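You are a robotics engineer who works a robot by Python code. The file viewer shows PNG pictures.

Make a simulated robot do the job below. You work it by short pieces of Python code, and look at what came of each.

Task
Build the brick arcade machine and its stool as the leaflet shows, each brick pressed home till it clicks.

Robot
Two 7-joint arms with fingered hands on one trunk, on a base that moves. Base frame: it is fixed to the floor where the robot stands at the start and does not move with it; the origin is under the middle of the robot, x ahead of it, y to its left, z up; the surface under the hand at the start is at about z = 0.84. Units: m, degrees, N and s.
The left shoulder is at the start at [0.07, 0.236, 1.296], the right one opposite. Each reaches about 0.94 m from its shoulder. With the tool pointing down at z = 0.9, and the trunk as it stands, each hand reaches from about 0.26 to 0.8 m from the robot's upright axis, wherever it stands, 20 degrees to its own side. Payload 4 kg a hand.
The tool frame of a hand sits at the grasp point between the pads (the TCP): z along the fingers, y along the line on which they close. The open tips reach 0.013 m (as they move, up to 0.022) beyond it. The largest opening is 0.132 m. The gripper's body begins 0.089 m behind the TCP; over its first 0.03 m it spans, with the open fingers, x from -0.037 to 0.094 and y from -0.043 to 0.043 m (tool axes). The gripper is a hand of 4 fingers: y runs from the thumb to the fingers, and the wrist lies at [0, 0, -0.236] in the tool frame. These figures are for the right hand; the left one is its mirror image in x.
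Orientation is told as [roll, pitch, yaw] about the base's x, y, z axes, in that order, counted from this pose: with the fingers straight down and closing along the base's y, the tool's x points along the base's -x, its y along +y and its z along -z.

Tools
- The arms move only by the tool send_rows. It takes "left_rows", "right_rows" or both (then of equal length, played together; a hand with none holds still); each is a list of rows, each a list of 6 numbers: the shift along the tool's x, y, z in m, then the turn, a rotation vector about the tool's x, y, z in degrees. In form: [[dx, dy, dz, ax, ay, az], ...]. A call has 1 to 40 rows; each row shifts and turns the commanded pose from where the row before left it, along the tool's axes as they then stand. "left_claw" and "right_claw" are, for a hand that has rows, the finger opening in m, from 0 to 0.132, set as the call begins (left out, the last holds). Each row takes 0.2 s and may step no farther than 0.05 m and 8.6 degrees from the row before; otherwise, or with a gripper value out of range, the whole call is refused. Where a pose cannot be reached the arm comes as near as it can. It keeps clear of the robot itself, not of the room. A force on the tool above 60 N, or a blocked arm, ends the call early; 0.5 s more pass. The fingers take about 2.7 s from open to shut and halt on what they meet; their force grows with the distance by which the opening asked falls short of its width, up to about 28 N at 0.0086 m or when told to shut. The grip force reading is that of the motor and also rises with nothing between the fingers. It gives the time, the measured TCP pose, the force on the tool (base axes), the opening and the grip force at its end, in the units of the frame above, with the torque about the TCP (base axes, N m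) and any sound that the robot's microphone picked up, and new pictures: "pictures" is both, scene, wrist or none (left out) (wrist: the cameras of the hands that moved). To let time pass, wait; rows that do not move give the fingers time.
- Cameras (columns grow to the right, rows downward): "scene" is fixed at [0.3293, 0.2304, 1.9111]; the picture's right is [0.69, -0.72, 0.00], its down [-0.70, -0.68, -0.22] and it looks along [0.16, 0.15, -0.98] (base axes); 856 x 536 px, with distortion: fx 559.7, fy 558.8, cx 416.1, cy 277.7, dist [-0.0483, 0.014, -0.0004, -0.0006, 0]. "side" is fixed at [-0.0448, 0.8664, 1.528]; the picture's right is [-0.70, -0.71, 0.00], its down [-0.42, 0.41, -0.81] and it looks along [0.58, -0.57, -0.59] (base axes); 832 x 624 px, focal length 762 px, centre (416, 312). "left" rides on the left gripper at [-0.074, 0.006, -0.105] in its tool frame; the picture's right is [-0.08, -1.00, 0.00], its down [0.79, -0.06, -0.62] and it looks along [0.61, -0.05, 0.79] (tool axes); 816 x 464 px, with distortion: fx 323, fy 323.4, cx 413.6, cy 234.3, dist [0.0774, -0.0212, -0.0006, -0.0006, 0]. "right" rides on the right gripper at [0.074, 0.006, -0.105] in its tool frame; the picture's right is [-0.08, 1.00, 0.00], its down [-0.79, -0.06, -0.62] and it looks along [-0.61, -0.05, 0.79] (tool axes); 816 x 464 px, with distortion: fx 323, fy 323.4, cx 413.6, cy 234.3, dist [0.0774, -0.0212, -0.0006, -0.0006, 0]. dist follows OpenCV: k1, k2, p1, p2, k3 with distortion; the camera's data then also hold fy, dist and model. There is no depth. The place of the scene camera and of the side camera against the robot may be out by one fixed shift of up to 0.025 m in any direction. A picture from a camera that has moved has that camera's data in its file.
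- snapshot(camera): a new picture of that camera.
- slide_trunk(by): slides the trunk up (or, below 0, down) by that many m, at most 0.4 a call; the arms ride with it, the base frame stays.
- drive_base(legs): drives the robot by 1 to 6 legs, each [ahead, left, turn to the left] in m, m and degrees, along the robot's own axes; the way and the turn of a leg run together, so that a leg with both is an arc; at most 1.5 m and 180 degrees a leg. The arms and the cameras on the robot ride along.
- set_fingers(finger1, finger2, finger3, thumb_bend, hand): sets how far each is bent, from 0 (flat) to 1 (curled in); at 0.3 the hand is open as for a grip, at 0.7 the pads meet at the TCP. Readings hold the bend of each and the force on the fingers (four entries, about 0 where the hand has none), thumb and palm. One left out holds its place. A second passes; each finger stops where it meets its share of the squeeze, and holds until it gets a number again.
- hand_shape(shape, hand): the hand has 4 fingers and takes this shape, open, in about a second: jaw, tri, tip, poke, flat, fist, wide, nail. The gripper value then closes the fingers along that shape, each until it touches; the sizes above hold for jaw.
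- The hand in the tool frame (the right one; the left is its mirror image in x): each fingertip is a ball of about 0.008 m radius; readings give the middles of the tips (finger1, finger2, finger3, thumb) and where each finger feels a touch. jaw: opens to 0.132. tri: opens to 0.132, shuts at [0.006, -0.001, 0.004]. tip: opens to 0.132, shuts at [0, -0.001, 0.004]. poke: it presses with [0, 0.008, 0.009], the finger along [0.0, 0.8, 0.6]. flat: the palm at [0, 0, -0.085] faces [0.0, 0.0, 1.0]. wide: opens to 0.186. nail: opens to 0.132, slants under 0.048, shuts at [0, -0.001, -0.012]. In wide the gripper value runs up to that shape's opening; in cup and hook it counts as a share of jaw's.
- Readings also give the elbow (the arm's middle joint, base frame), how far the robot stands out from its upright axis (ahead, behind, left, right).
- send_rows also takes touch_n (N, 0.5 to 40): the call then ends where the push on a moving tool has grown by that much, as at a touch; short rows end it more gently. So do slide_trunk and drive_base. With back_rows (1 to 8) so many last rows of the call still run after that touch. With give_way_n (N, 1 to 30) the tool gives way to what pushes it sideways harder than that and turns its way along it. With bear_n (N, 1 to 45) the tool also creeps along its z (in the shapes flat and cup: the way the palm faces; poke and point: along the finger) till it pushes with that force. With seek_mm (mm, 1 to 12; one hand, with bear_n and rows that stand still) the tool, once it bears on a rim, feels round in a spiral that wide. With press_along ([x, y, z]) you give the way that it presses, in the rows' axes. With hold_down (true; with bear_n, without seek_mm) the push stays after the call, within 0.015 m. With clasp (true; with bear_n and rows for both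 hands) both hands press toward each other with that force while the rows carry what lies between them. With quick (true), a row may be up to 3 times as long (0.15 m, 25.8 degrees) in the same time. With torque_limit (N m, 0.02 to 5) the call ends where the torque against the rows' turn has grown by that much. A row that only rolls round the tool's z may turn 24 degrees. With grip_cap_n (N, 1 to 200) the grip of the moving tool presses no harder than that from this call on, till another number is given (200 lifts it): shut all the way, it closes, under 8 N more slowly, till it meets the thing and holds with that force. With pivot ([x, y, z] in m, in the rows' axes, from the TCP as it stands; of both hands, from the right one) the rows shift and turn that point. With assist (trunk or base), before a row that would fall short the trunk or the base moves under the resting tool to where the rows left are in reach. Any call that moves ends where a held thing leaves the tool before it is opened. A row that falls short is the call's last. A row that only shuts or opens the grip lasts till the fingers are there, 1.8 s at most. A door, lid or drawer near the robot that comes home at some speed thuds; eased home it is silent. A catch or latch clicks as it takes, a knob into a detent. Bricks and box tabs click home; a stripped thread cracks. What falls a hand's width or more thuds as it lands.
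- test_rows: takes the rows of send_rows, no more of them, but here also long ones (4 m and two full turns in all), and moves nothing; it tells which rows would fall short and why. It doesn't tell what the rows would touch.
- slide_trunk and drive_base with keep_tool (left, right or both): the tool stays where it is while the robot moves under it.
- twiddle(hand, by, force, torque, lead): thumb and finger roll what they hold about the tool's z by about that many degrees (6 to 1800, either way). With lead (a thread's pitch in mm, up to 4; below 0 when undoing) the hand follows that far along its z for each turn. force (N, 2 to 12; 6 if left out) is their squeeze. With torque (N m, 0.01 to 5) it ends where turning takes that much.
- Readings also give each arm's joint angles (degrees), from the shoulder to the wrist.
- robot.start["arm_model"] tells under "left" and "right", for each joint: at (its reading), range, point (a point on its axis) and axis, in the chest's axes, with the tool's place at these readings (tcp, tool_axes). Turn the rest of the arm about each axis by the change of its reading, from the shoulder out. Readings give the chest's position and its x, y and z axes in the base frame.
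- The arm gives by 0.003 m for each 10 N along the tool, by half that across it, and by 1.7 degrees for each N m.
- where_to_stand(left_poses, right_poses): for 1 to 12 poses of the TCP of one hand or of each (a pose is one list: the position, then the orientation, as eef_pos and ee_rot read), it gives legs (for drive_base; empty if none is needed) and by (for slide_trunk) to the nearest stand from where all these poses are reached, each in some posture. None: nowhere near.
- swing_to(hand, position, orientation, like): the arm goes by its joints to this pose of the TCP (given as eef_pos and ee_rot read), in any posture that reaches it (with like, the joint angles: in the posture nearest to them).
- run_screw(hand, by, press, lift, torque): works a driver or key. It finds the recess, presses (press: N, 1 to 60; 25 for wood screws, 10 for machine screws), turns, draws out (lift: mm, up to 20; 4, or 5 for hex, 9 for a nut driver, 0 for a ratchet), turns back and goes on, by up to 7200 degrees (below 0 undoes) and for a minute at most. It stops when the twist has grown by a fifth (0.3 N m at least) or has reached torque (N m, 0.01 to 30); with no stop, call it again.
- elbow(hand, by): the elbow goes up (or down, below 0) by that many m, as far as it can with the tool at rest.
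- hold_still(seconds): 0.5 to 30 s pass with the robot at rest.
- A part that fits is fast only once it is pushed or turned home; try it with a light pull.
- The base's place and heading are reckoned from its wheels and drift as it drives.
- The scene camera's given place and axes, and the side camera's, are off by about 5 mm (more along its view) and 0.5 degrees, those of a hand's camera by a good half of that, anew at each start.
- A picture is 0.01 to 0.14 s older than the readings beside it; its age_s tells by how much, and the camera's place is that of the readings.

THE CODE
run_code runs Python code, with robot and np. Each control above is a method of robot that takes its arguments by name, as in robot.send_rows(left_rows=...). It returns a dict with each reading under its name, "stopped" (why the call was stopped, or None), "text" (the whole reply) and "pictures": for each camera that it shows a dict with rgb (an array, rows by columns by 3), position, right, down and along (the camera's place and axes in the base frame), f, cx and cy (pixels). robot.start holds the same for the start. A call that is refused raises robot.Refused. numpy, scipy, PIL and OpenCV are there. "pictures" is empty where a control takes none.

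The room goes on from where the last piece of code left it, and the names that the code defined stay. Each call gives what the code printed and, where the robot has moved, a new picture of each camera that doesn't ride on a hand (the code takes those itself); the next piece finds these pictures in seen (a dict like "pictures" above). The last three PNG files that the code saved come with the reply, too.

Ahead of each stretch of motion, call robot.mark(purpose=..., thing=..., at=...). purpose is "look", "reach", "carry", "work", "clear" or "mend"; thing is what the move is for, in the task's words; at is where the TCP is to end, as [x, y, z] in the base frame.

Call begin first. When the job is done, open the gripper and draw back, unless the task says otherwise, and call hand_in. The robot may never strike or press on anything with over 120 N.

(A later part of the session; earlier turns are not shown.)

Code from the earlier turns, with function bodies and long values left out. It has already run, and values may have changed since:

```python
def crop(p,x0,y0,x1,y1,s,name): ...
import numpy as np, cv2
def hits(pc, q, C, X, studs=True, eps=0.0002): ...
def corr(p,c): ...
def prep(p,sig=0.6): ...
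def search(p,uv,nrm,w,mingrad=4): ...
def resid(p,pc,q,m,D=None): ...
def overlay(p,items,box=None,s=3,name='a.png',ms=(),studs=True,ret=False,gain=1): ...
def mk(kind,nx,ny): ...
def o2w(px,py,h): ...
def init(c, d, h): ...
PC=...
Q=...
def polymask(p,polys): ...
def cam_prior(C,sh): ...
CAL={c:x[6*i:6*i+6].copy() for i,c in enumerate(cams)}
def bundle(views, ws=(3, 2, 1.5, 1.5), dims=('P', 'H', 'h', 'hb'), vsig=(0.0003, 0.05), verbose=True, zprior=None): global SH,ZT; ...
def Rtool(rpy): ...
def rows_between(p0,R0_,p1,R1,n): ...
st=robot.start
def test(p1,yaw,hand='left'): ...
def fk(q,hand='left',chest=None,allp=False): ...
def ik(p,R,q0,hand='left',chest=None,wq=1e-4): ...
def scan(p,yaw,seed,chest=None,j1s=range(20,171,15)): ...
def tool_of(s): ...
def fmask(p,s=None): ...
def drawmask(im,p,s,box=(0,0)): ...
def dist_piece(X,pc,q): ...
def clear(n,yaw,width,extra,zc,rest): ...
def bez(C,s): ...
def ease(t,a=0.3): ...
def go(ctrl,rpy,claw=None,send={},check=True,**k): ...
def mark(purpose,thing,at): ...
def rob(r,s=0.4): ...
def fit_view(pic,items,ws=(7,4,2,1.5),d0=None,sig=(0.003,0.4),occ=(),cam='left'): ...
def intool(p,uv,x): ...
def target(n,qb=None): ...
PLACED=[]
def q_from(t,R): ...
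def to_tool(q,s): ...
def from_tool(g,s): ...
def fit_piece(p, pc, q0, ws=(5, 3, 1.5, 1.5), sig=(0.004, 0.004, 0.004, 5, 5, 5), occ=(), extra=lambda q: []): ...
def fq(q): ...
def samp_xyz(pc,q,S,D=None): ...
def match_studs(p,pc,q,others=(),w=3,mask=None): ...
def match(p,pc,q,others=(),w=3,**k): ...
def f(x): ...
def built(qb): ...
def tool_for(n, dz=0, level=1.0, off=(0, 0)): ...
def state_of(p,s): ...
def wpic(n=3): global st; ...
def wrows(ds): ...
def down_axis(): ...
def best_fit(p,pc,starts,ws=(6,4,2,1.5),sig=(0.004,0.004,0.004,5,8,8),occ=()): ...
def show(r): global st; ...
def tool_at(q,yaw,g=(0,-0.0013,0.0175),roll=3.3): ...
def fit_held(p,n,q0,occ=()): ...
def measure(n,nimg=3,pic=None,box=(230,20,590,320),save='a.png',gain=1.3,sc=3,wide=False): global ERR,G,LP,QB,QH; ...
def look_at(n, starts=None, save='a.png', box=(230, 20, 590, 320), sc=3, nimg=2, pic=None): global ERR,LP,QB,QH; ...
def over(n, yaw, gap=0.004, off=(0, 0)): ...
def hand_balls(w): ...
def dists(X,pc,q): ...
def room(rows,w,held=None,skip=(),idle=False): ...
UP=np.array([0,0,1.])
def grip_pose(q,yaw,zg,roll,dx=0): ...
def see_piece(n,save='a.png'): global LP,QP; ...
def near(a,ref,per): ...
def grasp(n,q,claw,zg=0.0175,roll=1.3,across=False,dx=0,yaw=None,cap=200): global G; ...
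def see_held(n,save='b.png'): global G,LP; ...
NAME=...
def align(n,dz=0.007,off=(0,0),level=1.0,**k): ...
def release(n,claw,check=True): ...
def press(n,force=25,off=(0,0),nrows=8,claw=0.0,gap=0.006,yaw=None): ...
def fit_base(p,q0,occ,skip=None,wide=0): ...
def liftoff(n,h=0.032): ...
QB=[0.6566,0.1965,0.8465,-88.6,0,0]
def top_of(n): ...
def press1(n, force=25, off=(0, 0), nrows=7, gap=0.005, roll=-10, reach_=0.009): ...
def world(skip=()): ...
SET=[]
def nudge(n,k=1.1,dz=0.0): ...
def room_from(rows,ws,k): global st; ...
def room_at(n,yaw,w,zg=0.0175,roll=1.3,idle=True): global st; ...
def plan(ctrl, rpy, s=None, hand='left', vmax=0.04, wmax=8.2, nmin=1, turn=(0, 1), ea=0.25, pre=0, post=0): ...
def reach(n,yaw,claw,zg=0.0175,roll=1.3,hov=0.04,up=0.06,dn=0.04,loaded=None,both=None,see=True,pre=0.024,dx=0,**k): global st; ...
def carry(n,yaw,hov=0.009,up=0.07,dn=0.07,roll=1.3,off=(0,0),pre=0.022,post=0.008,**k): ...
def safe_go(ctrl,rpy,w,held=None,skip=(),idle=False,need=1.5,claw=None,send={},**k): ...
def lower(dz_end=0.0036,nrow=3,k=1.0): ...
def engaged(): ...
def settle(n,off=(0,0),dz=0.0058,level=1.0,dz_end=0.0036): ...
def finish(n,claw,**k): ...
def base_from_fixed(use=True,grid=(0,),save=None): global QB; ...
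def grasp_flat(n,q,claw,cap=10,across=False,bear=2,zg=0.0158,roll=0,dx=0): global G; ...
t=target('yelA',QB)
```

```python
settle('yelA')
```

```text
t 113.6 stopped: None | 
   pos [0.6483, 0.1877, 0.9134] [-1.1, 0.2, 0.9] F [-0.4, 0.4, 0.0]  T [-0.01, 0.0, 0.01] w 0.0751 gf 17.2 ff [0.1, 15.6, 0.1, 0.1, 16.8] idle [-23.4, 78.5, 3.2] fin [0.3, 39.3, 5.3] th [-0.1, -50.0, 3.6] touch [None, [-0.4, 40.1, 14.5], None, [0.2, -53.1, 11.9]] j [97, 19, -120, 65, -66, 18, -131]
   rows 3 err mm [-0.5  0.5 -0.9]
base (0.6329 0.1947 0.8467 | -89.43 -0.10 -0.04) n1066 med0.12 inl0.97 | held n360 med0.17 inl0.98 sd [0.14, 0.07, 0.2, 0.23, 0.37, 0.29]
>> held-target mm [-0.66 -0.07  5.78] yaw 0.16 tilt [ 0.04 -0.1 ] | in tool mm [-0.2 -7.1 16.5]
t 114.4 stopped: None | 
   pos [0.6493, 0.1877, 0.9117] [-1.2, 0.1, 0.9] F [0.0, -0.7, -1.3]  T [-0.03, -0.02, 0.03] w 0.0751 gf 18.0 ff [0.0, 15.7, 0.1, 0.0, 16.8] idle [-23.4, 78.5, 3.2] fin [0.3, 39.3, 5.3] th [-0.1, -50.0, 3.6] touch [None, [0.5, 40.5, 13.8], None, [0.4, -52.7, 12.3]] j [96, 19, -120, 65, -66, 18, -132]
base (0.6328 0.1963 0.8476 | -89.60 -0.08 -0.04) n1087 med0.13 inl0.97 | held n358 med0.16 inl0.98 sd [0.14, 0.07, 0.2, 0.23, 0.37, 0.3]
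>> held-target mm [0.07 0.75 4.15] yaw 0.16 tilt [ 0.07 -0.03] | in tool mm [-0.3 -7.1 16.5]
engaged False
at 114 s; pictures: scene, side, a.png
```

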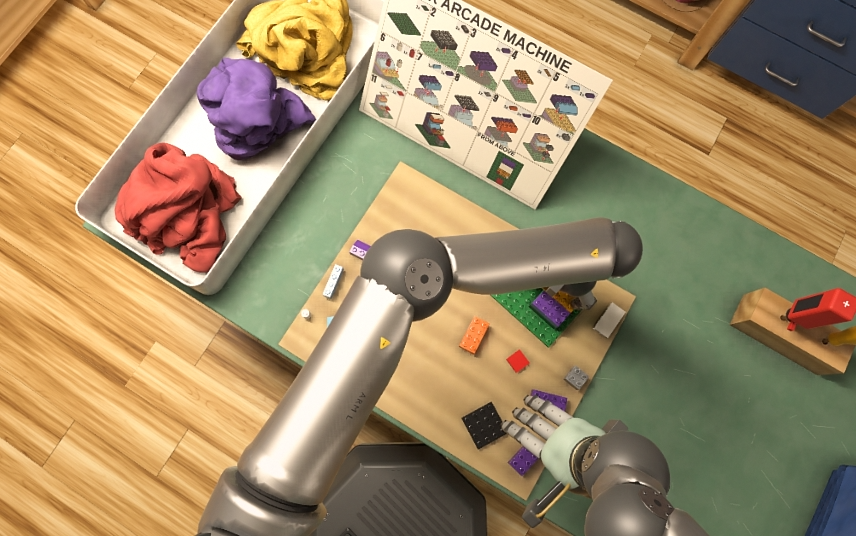

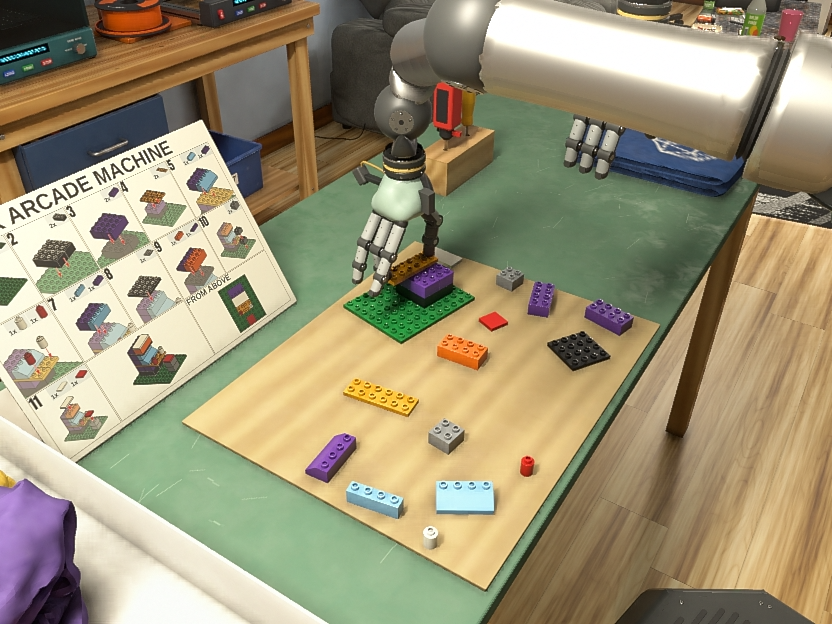

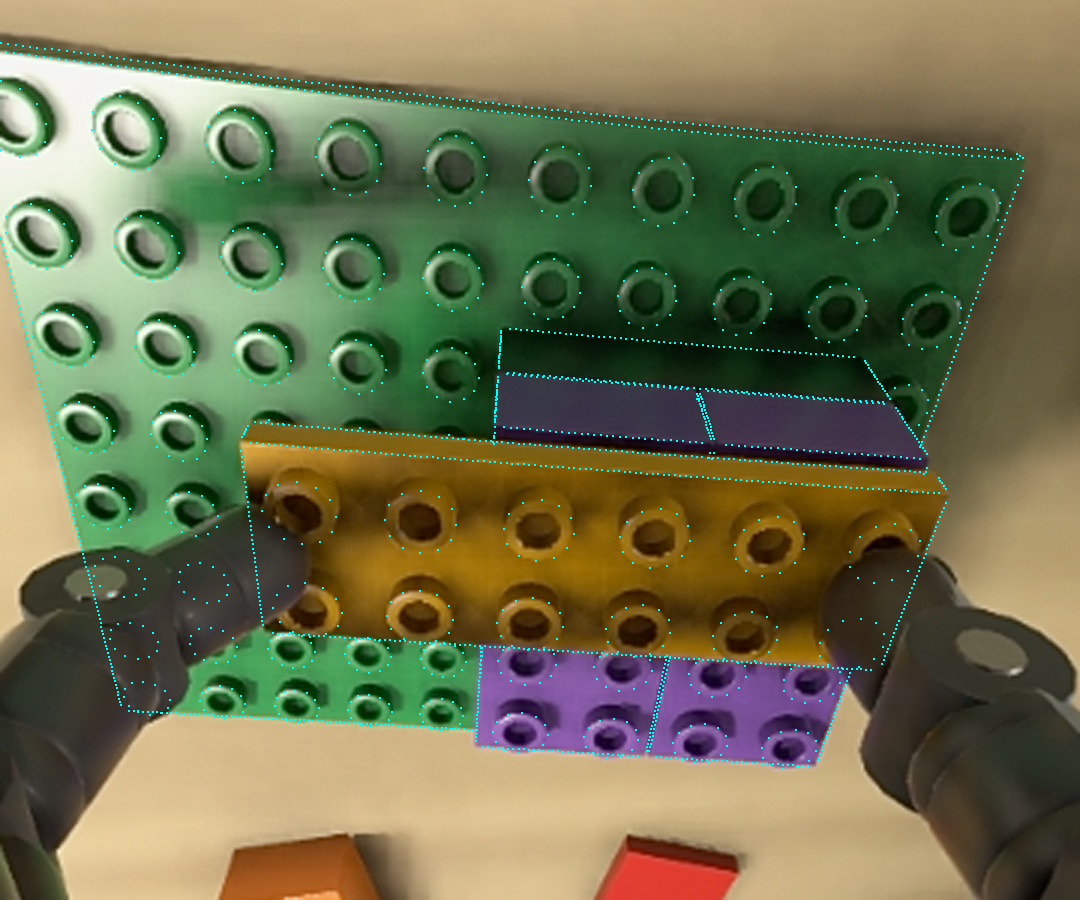

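```python
nudge('yelA',k=0.9,dz=-0.0008); print(engaged())
```

```text
t 115.1 stopped: None | 
   pos [0.6479, 0.1874, 0.9123] [-1.2, 0.1, 0.9] F [-1.6, 1.2, 2.3]  T [-0.01, 0.02, 0.0] w 0.0752 gf 17.8 ff [0.0, 16.4, 0.1, 0.0, 16.1] idle [-23.4, 78.5, 3.2] fin [0.3, 39.3, 5.3] th [-0.1, -50.0, 3.6] touch [None, [-0.2, 41.1, 14.1], None, [0.4, -53.2, 11.8]] j [96, 19, -120, 64, -66, 18, -132]
base (0.6322 0.1951 0.8462 | -89.30 -0.11 0.11) n1100 med0.13 inl0.97 | held n356 med0.16 inl0.96 sd [0.15, 0.07, 0.2, 0.24, 0.39, 0.33]
>> held-target mm [ 0.13 -0.08  3.48] yaw -0.14 tilt [-0.13  0.2 ] | in tool mm [-0.2 -7.  16.8]
True
at 115 s; pictures: scene, side
```

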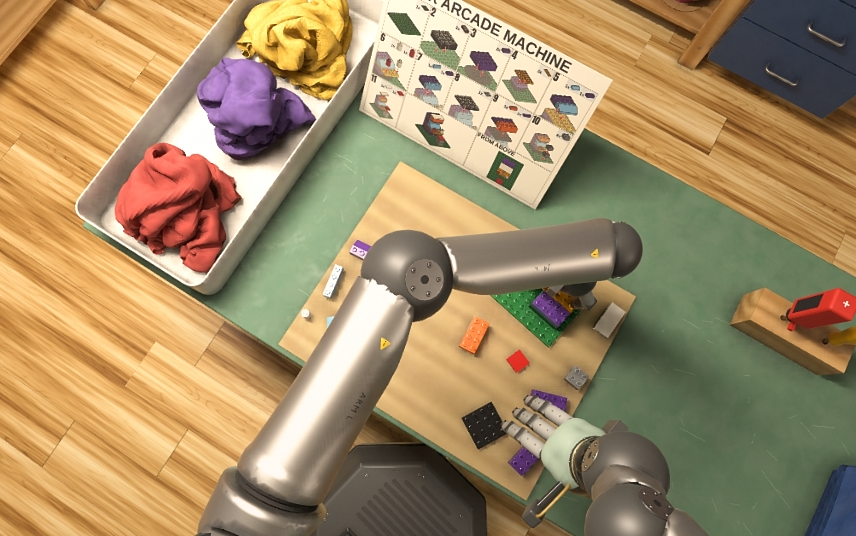

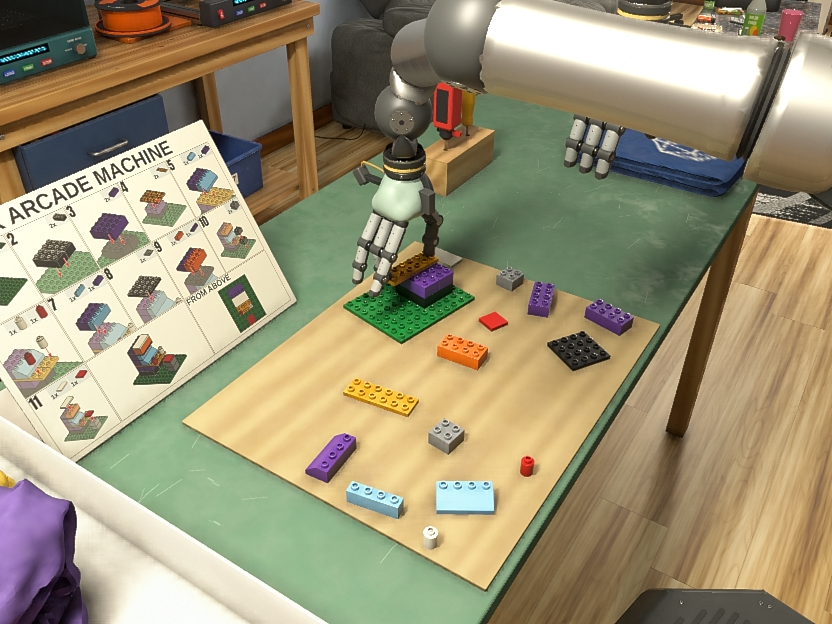

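```python
release('yelA',0.114); print(engaged())
```

```text
t 116.5 stopped: None | 
   pos [0.6485, 0.1863, 0.9101] [-1.1, 0.2, 0.9] F [0.4, 0.4, 0.7] [-0.1, 0.46, 1.46] T [0.0, -0.02, -0.01] w 0.1145 gf 0.0 ff [0.1, 0.0, 0.1, 0.1, 0.0] idle [-22.5, 101.1, -10.8] fin [-0.4, 64.6, 5.2] th [-0.7, -67.0, 2.7] touch  j [96, 19, -120, 64, -66, 18, -131]
base (0.6327 0.1960 0.8478 | -89.38 -0.13 0.05) n1249 med0.13 inl0.96 | piece n432 med0.16 inl0.96 sd [0.1, 0.05, 0.13, 0.15, 0.22, 0.29]
>> piece-target mm [ 0.05 -0.1   3.15] ang [-0.13 -0.36  0.08] in tool [-0.2 -6.5 16. ]
True
at 117 s; pictures: scene, side, b.png
```

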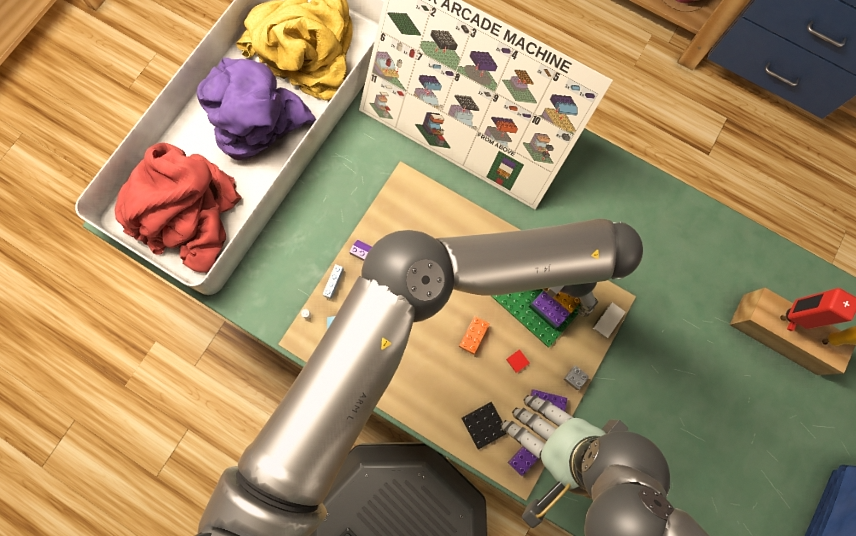

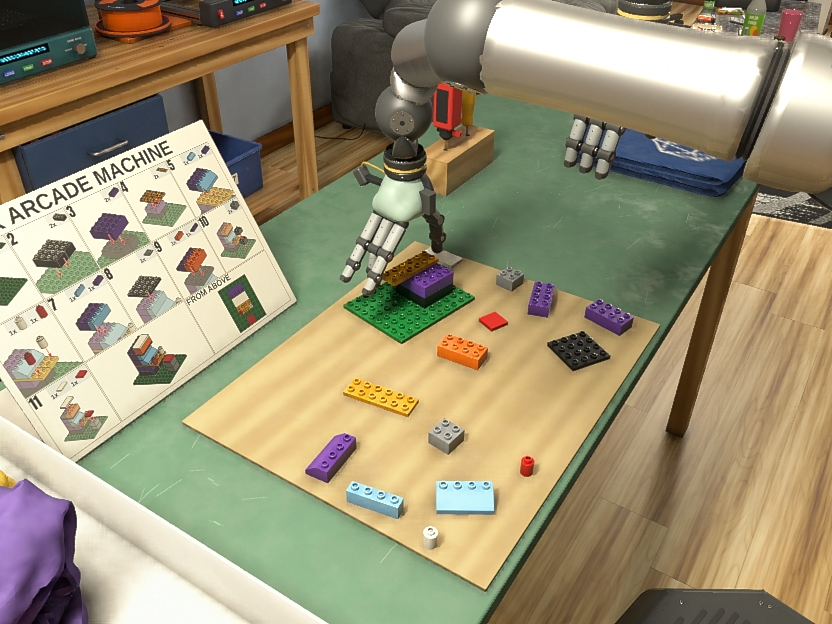

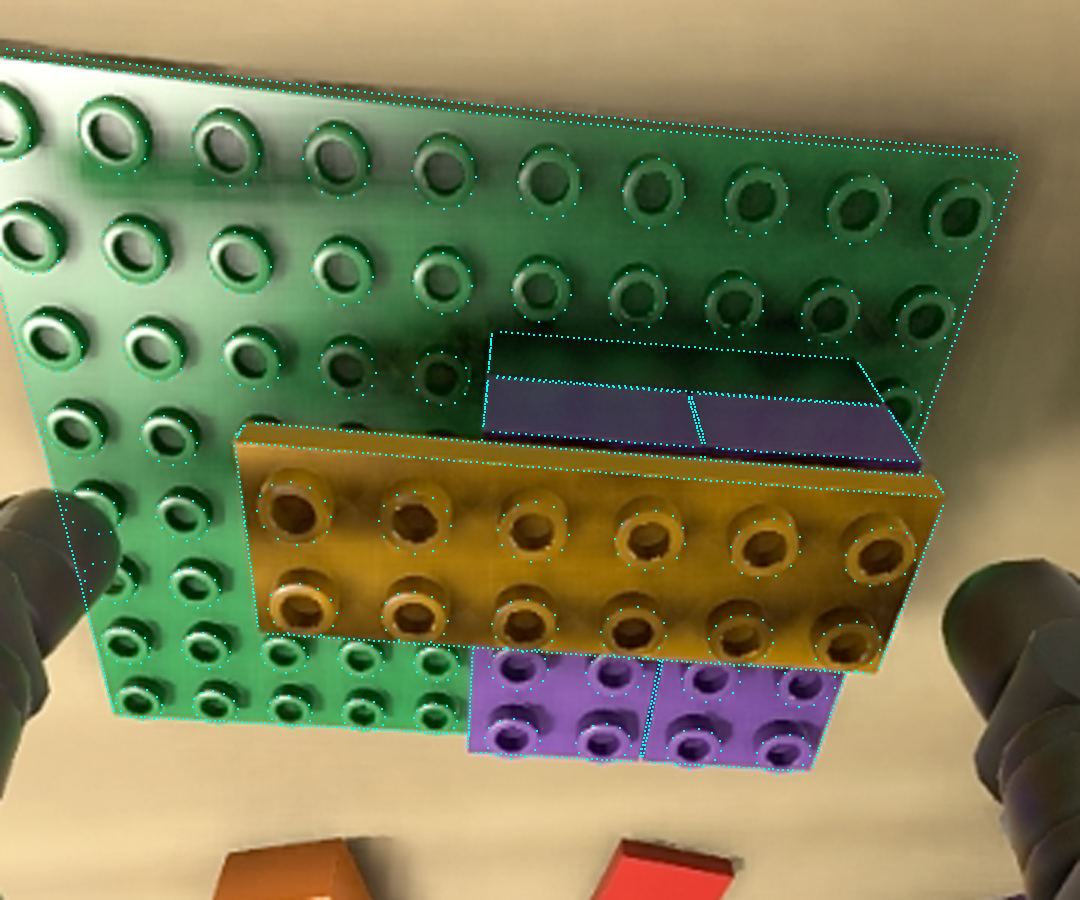

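```python
SET.append('yelA')
ok=press1('yelA',off=(0.016,0),roll=-6); print(ok)
```

```text
room [(3.3, 'yelA', 'row0.0', 'ball3'), (8.6, 'purB', 'row0.0', 'ball3')]
t 119.0 stopped: None | 
   pos [0.6507, 0.1002, 0.9303] [-6.0, 0.1, 0.5] F [0.2, 0.8, 0.3]  T [-0.01, 0.0, -0.01] w 0.1141 gf 0.1 ff [0.0, 0.1, 0.1, 0.0, 0.1] idle [-22.5, 101.1, -10.8] fin [-0.4, 64.6, 5.2] th [-0.7, -67.0, 2.7] touch  j [96, 13, -116, 62, -66, 20, -127]
   rows 8 err mm [ 0.7 -0.4 -2. ]
t 120.9 stopped: None | heard: click
   pos [0.6512, 0.099, 0.9174] [-3.5, -0.5, 0.6] F [-1.1, -2.7, 22.9] [-0.08, -2.23, 14.74] T [1.59, -0.07, 0.06] w 0.1151 gf 0.1 ff [0.1, 23.7, 0.1, 0.0, 0.0] idle [-22.5, 101.1, -10.8] fin [-0.6, 67.0, 4.8] th [-0.7, -67.0, 2.7] touch [None, [-2.5, 72.6, 11.9], None, None] j [95, 10, -117, 60, -66, 19, -127]
base (0.6331 0.1964 0.8467 | -89.35 -0.01 -0.03) n948 med0.14 inl0.90 | piece n259 med0.10 inl0.97 sd [0.19, 0.17, 0.29, 0.23, 0.43, 0.45]
>> piece-target mm [ 0.4  -0.25  0.62] ang [ 0.13 -0.33  0.43] in tool [ 0.5 82.3 21.1]
True
at 121 s; pictures: scene, side, a.png
```

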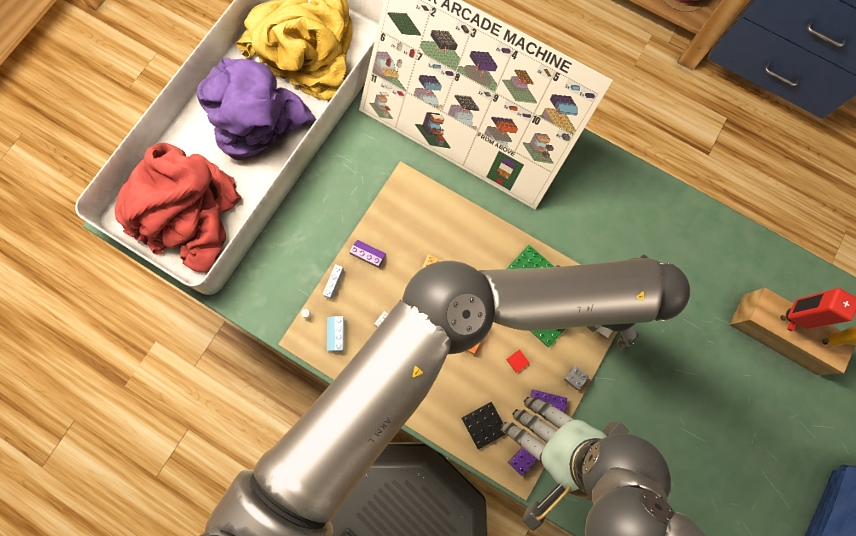

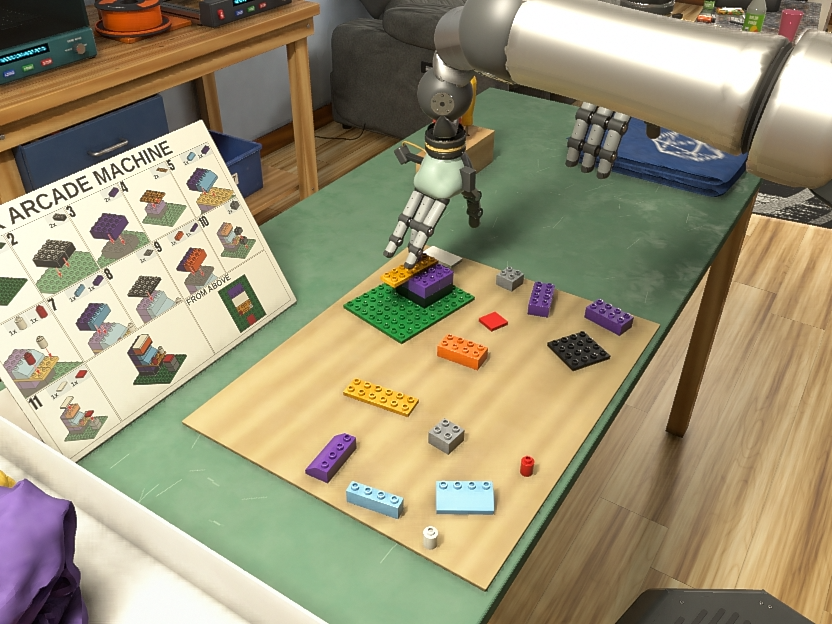

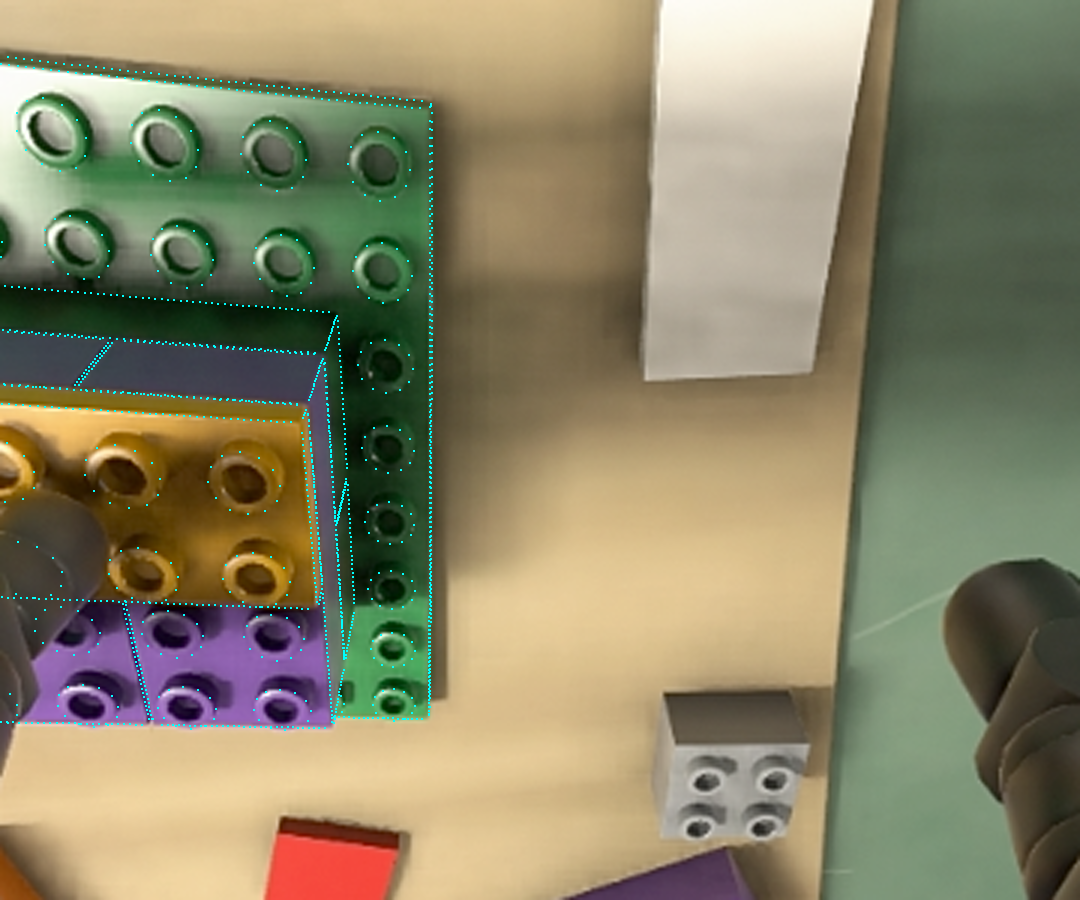

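```python
PLACED.append('yelA')
def room_pose(T,rpy,w,skip=(),idle=False):
    global st
    s0=st; st=dict(st); st['left_eef_pos']=list(T); st['left_ee_rot']=list(rpy); c=room([[0]*6],w,skip=skip,idle=idle); st=s0; return [(float(a[0]),a[1],a[3]) for a in c[:2]]
print(fq(Q['greyA']),fq(Q['yelB']))
for w,dy in ((0.114,0),(0.114,0.008),(0.122,0.012),(0.132,0.017)):
    for dyaw in (0,4,8):
        yaw=Q['yelB'][3]+270+dyaw; T,rpy=grip_pose(Q['yelB'],yaw,0.0132,0); T=T-Rtool(rpy)[:,1]*dy
        print(w,dy,dyaw,room_pose(T,rpy,w,skip=('yelB',)),room_pose(T,rpy,w,skip=('yelB',),idle=True)[0])
```

```text
(0.3898 0.3691 0.8463 | -83.86) (0.5036 0.3744 0.8463 | -160.49)
0.114 0 0 [(-6.6, 'greyA', 'ball6'), (78.1, 'orange', 'ball10')] (-6.6, 'greyA', 'ball6')
0.114 0 4 [(-6.6, 'greyA', 'ball6'), (72.0, 'orange', 'ball9')] (-6.6, 'greyA', 'ball6')
0.114 0 8 [(-1.1, 'greyA', 'ball6'), (64.9, 'orange', 'ball9')] (-2.6, 'greyA', 'ball15')
0.114 0.008 0 [(-6.5, 'greyA', 'ball6'), (78.6, 'orange', 'ball10')] (-6.5, 'greyA', 'ball6')
0.114 0.008 4 [(-6.4, 'greyA', 'ball6'), (72.2, 'orange', 'ball9')] (-6.4, 'greyA', 'ball6')
0.114 0.008 8 [(-3.6, 'greyA', 'ball6'), (65.8, 'orange', 'ball9')] (-3.6, 'greyA', 'ball6')
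0.122 0.012 0 [(-3.6, 'greyA', 'ball6'), (78.0, 'pslope', 'ball8')] (-3.6, 'greyA', 'ball6')
0.122 0.012 4 [(-3.4, 'greyA', 'ball6'), (72.5, 'orange', 'ball9')] (-3.4, 'greyA', 'ball6')
0.122 0.012 8 [(-2.3, 'greyA', 'ball6'), (66.6, 'orange', 'ball9')] (-2.3, 'greyA', 'ball6')
0.132 0.017 0 [(1.1, 'greyA', 'ball6'), (76.3, 'pslope', 'ball8')] (1.1, 'greyA', 'ball6')
0.132 0.017 4 [(1.1, 'greyA', 'ball6'), (73.2, 'orange', 'ball9')] (1.1, 'greyA', 'ball6')
0.132 0.017 8 [(1.6, 'greyA', 'ball6'), (67.6, 'orange', 'ball9')] (1.6, 'greyA', 'ball6')
at 121 s; pictures: none, as the robot has not moved
```

```python
def grip_pose(q,yaw,zg,roll,dx=0,dy=0):
    R=Rtool([roll,0,yaw]); return np.array(q[:3])-R@np.array([-dx,-0.0005+dy,zg]),[roll,0,yaw]
def reach(n,yaw,claw=None,zg=0.0175,roll=1.3,hov=0.04,up=0.06,dn=0.04,loaded=None,both=None,see=True,pre=0.024,dx=0,dy=0,**k):
    global st
    assert not(loaded and claw is not None)
    T,rpy=grip_pose(Q[n],yaw,zg,roll,dx,dy); mark('reach',NAME[n],T); p1=T+UP*hov; k.setdefault('turn',(0.1,0.97)); k.setdefault('ea',0.3)
    p0=np.array(st['left_eef_pos']); w0=st['left_gripper_width']
    rows=plan([p0+UP*up,p1+UP*dn,p1],rpy,pre=pre,**k)
    c2=room_from(rows,(w0,claw or w0),3); print('room after row 3',[(float(a[0]),)+a[1:] for a in c2[:2]]); assert c2[0][0]>3
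    s0=st
    if loaded:
        st=dict(st); st['left_eef_pos']=list(p0-UP*loaded[0]); st['left_ee_rot']=[loaded[1],0,st['left_ee_rot'][2]]; pre+=loaded[0]
    rows=plan([p0+UP*up,p1+UP*dn,p1],rpy,pre=pre,**k); kw=dict(left_rows=rows); st=s0
    if both is not None:
        kw['right_rows']=plan(both[0],both[1],hand='right',nmin=len(rows)); assert len(kw['right_rows'])==len(rows)
    t=robot.test_rows(**kw)['text']
    if 'fall short' in t: print(t); raise RuntimeError('reach')
    if claw is not None: kw['left_claw']=float(claw)
    r=show(robot.send_rows(**kw)); print('   rows',len(rows),'err mm',np.round((np.array(r['left_eef_pos'])-p1)*1e3,1))
    return see_piece(n) if see else None
q=reach('yelB',Q['yelB'][3]+270,None,zg=0.0135,roll=0,hov=0.04,loaded=(0.011,-6),dy=0.017,up=0.07,dn=0.06)
base_from_fixed()
p=corr(LP,CAL['left']); qg,i,_=best_fit(p,PC['greyA'],[list(Q['greyA'])+[0,0]],sig=(0.005,0.005,0.002,5,0.15,0.15)); print('greyA',fq(qg),i)
```

```text
room after row 3 [(17.6, 'yelA', 'row0.0', 'ball0'), (24.2, 'purA', 'row0.0', 'ball0')]
t 126.0 stopped: None | 
   pos [0.5181, 0.3809, 0.8999] [-0.1, -0.2, 109.6] F [0.3, -0.5, 0.2]  T [-0.02, -0.03, 0.0] w 0.1127 gf 0.0 ff [0.1, 0.0, 0.0, 0.0, 0.0] idle [-22.5, 101.1, -10.8] fin [-0.8, 64.4, 6.3] th [0.2, -67.3, 4.1] touch  j [96, 57, -114, 95, -70, 1, -33]
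   rows 22 err mm [-1.1  1.   0.1]
piece yelB (0.5036 0.3743 0.8476 | -160.41 -0.06 -0.04) moved mm [-0.  -0.1  1.3] yaw 0.08 {'n': 430, 'med': 0.08, 'inl': 1.0, 'sd': array([0.05, 0.1 , 0.18, 0.1 , 0.14, 0.14])}
   scene (0.6328 0.1958 0.8468 | -89.18) 183 0.98 0.14
   side (0.6323 0.1964 0.8468 | -89.34) 166 0.9 0.12
   work moved mm [-0.3 -0.6] deg 0.2
greyA (0.3901 0.3692 0.8476 | -84.21 -0.04 -0.05) {'n': 176, 'med': 0.13, 'inl': 1.0, 'sd': array([0.24, 0.2 , 0.35, 0.19, 0.13, 0.13])}
at 126 s; pictures: scene, side, a.png
```

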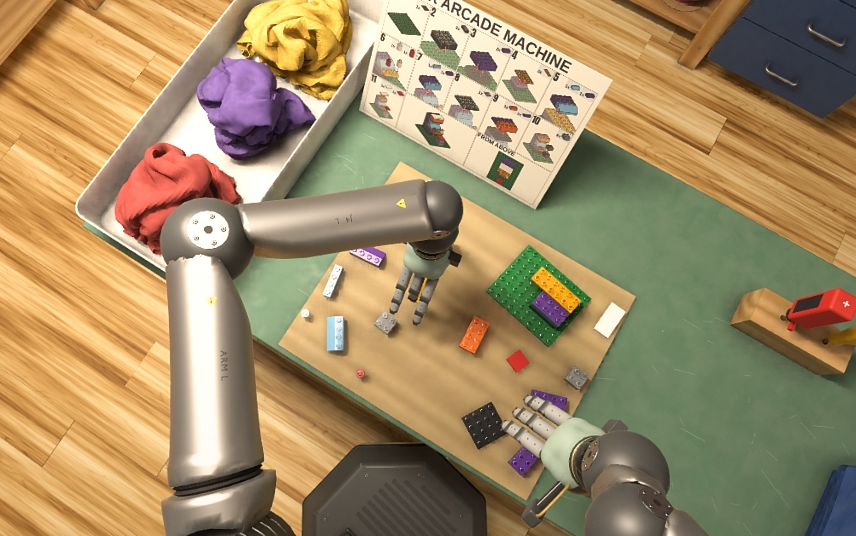

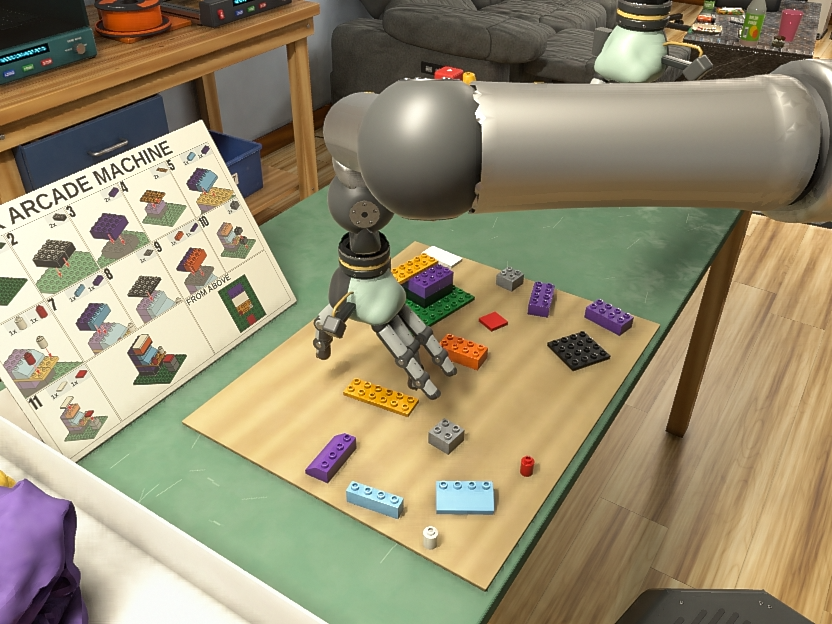

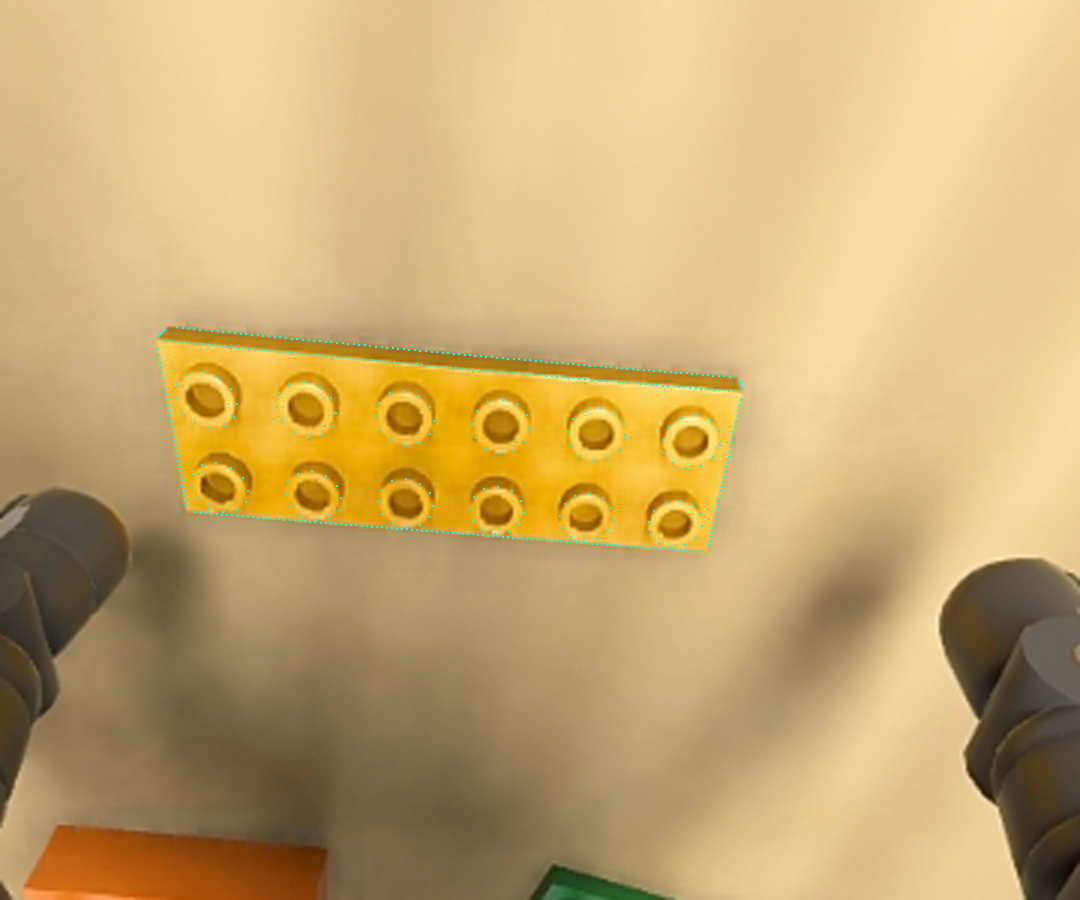

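```python
import inspect, types
import dis, io
from PIL import Image
for c in ('scene','side','left'):
    p=robot.snapshot(camera=c)['pictures'][c]
    im=Image.fromarray(p['rgb']); im=im.resize((im.width*2,im.height*2),Image.LANCZOS); im.save(c+'_now.png')
print(q)
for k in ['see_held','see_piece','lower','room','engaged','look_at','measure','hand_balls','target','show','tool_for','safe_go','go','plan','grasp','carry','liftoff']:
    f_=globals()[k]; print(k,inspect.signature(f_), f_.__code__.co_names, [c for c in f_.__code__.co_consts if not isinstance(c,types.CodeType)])
```

```text
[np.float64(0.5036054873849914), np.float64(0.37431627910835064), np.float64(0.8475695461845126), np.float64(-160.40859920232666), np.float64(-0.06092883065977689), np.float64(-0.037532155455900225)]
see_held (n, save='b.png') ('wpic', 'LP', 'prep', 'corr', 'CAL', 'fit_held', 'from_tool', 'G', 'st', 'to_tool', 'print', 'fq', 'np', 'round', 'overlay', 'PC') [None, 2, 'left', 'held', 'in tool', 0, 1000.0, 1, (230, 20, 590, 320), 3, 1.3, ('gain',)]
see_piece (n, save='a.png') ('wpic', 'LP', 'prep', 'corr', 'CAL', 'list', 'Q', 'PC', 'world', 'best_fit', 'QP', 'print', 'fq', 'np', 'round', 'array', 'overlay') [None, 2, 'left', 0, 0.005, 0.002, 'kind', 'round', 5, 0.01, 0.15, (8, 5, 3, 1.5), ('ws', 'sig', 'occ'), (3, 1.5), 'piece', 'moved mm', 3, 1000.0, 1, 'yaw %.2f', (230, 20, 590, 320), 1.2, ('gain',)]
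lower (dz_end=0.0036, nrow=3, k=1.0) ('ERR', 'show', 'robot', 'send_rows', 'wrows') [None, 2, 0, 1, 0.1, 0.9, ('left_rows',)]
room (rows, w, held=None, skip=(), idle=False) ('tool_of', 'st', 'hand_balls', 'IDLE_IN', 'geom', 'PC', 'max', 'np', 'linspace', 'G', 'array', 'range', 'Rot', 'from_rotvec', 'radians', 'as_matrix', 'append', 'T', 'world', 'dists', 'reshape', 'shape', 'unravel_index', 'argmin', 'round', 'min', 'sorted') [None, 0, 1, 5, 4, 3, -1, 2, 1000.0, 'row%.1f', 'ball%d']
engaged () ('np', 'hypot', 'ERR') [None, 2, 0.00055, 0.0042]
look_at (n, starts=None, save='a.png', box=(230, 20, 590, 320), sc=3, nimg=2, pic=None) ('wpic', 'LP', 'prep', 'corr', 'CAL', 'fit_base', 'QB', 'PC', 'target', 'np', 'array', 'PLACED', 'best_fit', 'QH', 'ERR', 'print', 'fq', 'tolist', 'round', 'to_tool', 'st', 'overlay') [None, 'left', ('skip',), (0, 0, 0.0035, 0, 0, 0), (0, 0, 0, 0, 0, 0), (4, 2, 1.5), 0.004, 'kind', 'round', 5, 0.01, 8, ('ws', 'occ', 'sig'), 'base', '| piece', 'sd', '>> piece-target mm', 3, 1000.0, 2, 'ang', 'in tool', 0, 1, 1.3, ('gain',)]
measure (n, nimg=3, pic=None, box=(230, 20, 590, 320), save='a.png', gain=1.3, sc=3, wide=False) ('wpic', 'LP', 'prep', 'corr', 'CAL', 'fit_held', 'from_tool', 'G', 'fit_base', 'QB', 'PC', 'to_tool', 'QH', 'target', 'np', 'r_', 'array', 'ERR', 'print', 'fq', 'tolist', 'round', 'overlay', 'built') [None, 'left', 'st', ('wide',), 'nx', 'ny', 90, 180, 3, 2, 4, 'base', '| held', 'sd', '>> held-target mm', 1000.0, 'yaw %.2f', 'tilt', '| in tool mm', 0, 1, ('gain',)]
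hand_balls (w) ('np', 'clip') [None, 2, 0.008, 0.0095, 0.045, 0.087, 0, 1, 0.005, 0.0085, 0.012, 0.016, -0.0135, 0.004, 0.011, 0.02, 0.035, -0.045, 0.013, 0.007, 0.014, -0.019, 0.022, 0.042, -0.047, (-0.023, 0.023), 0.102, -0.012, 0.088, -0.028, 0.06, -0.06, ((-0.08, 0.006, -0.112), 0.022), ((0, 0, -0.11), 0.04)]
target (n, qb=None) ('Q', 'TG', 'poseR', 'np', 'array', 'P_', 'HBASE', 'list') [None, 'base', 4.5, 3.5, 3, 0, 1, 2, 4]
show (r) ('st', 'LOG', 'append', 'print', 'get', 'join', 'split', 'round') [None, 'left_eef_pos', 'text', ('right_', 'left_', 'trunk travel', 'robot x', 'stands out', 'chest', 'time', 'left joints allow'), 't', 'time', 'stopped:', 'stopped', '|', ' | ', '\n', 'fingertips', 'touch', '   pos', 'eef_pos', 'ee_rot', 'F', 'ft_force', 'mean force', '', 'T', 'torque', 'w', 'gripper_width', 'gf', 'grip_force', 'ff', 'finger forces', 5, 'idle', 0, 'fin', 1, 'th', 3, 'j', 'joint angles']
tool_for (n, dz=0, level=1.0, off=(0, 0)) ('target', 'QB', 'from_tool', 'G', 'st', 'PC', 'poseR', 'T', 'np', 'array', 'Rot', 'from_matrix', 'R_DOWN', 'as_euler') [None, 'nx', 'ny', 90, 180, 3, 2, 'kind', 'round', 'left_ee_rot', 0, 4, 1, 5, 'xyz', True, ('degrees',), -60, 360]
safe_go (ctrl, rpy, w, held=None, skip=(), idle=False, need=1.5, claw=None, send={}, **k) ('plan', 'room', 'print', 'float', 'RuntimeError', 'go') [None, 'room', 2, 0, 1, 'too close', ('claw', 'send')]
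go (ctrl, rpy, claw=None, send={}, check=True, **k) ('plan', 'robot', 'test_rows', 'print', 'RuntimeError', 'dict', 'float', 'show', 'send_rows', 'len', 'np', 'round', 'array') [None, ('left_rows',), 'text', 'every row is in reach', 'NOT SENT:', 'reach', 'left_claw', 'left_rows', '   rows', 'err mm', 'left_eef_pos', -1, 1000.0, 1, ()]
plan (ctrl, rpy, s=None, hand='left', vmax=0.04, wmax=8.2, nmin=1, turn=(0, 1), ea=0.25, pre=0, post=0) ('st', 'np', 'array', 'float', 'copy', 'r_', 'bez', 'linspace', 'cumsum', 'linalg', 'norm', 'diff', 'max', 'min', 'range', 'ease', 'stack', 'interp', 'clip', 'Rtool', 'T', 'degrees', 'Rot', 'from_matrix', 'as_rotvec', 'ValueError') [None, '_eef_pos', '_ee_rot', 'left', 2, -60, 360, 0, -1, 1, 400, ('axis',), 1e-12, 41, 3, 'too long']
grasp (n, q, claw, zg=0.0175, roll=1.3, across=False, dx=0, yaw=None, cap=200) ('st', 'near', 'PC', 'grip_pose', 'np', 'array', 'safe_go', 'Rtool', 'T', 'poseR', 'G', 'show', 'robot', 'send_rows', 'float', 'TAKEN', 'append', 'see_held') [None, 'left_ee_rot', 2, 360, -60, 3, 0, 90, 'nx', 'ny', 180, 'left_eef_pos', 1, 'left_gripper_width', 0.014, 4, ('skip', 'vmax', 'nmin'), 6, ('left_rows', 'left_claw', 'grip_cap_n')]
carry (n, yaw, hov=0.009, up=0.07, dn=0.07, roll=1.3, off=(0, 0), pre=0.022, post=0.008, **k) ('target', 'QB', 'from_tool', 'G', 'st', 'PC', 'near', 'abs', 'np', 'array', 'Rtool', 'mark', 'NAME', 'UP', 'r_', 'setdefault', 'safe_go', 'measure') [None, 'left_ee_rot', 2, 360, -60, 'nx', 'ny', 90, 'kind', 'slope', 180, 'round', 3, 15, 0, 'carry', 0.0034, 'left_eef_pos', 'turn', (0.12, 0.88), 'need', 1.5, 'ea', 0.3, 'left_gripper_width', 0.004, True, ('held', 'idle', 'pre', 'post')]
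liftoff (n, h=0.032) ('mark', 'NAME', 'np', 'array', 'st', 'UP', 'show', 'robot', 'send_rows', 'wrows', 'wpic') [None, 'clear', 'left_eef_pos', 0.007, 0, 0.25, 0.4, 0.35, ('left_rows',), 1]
at 126 s; pictures: scene_now.png, side_now.png, left_now.png
```

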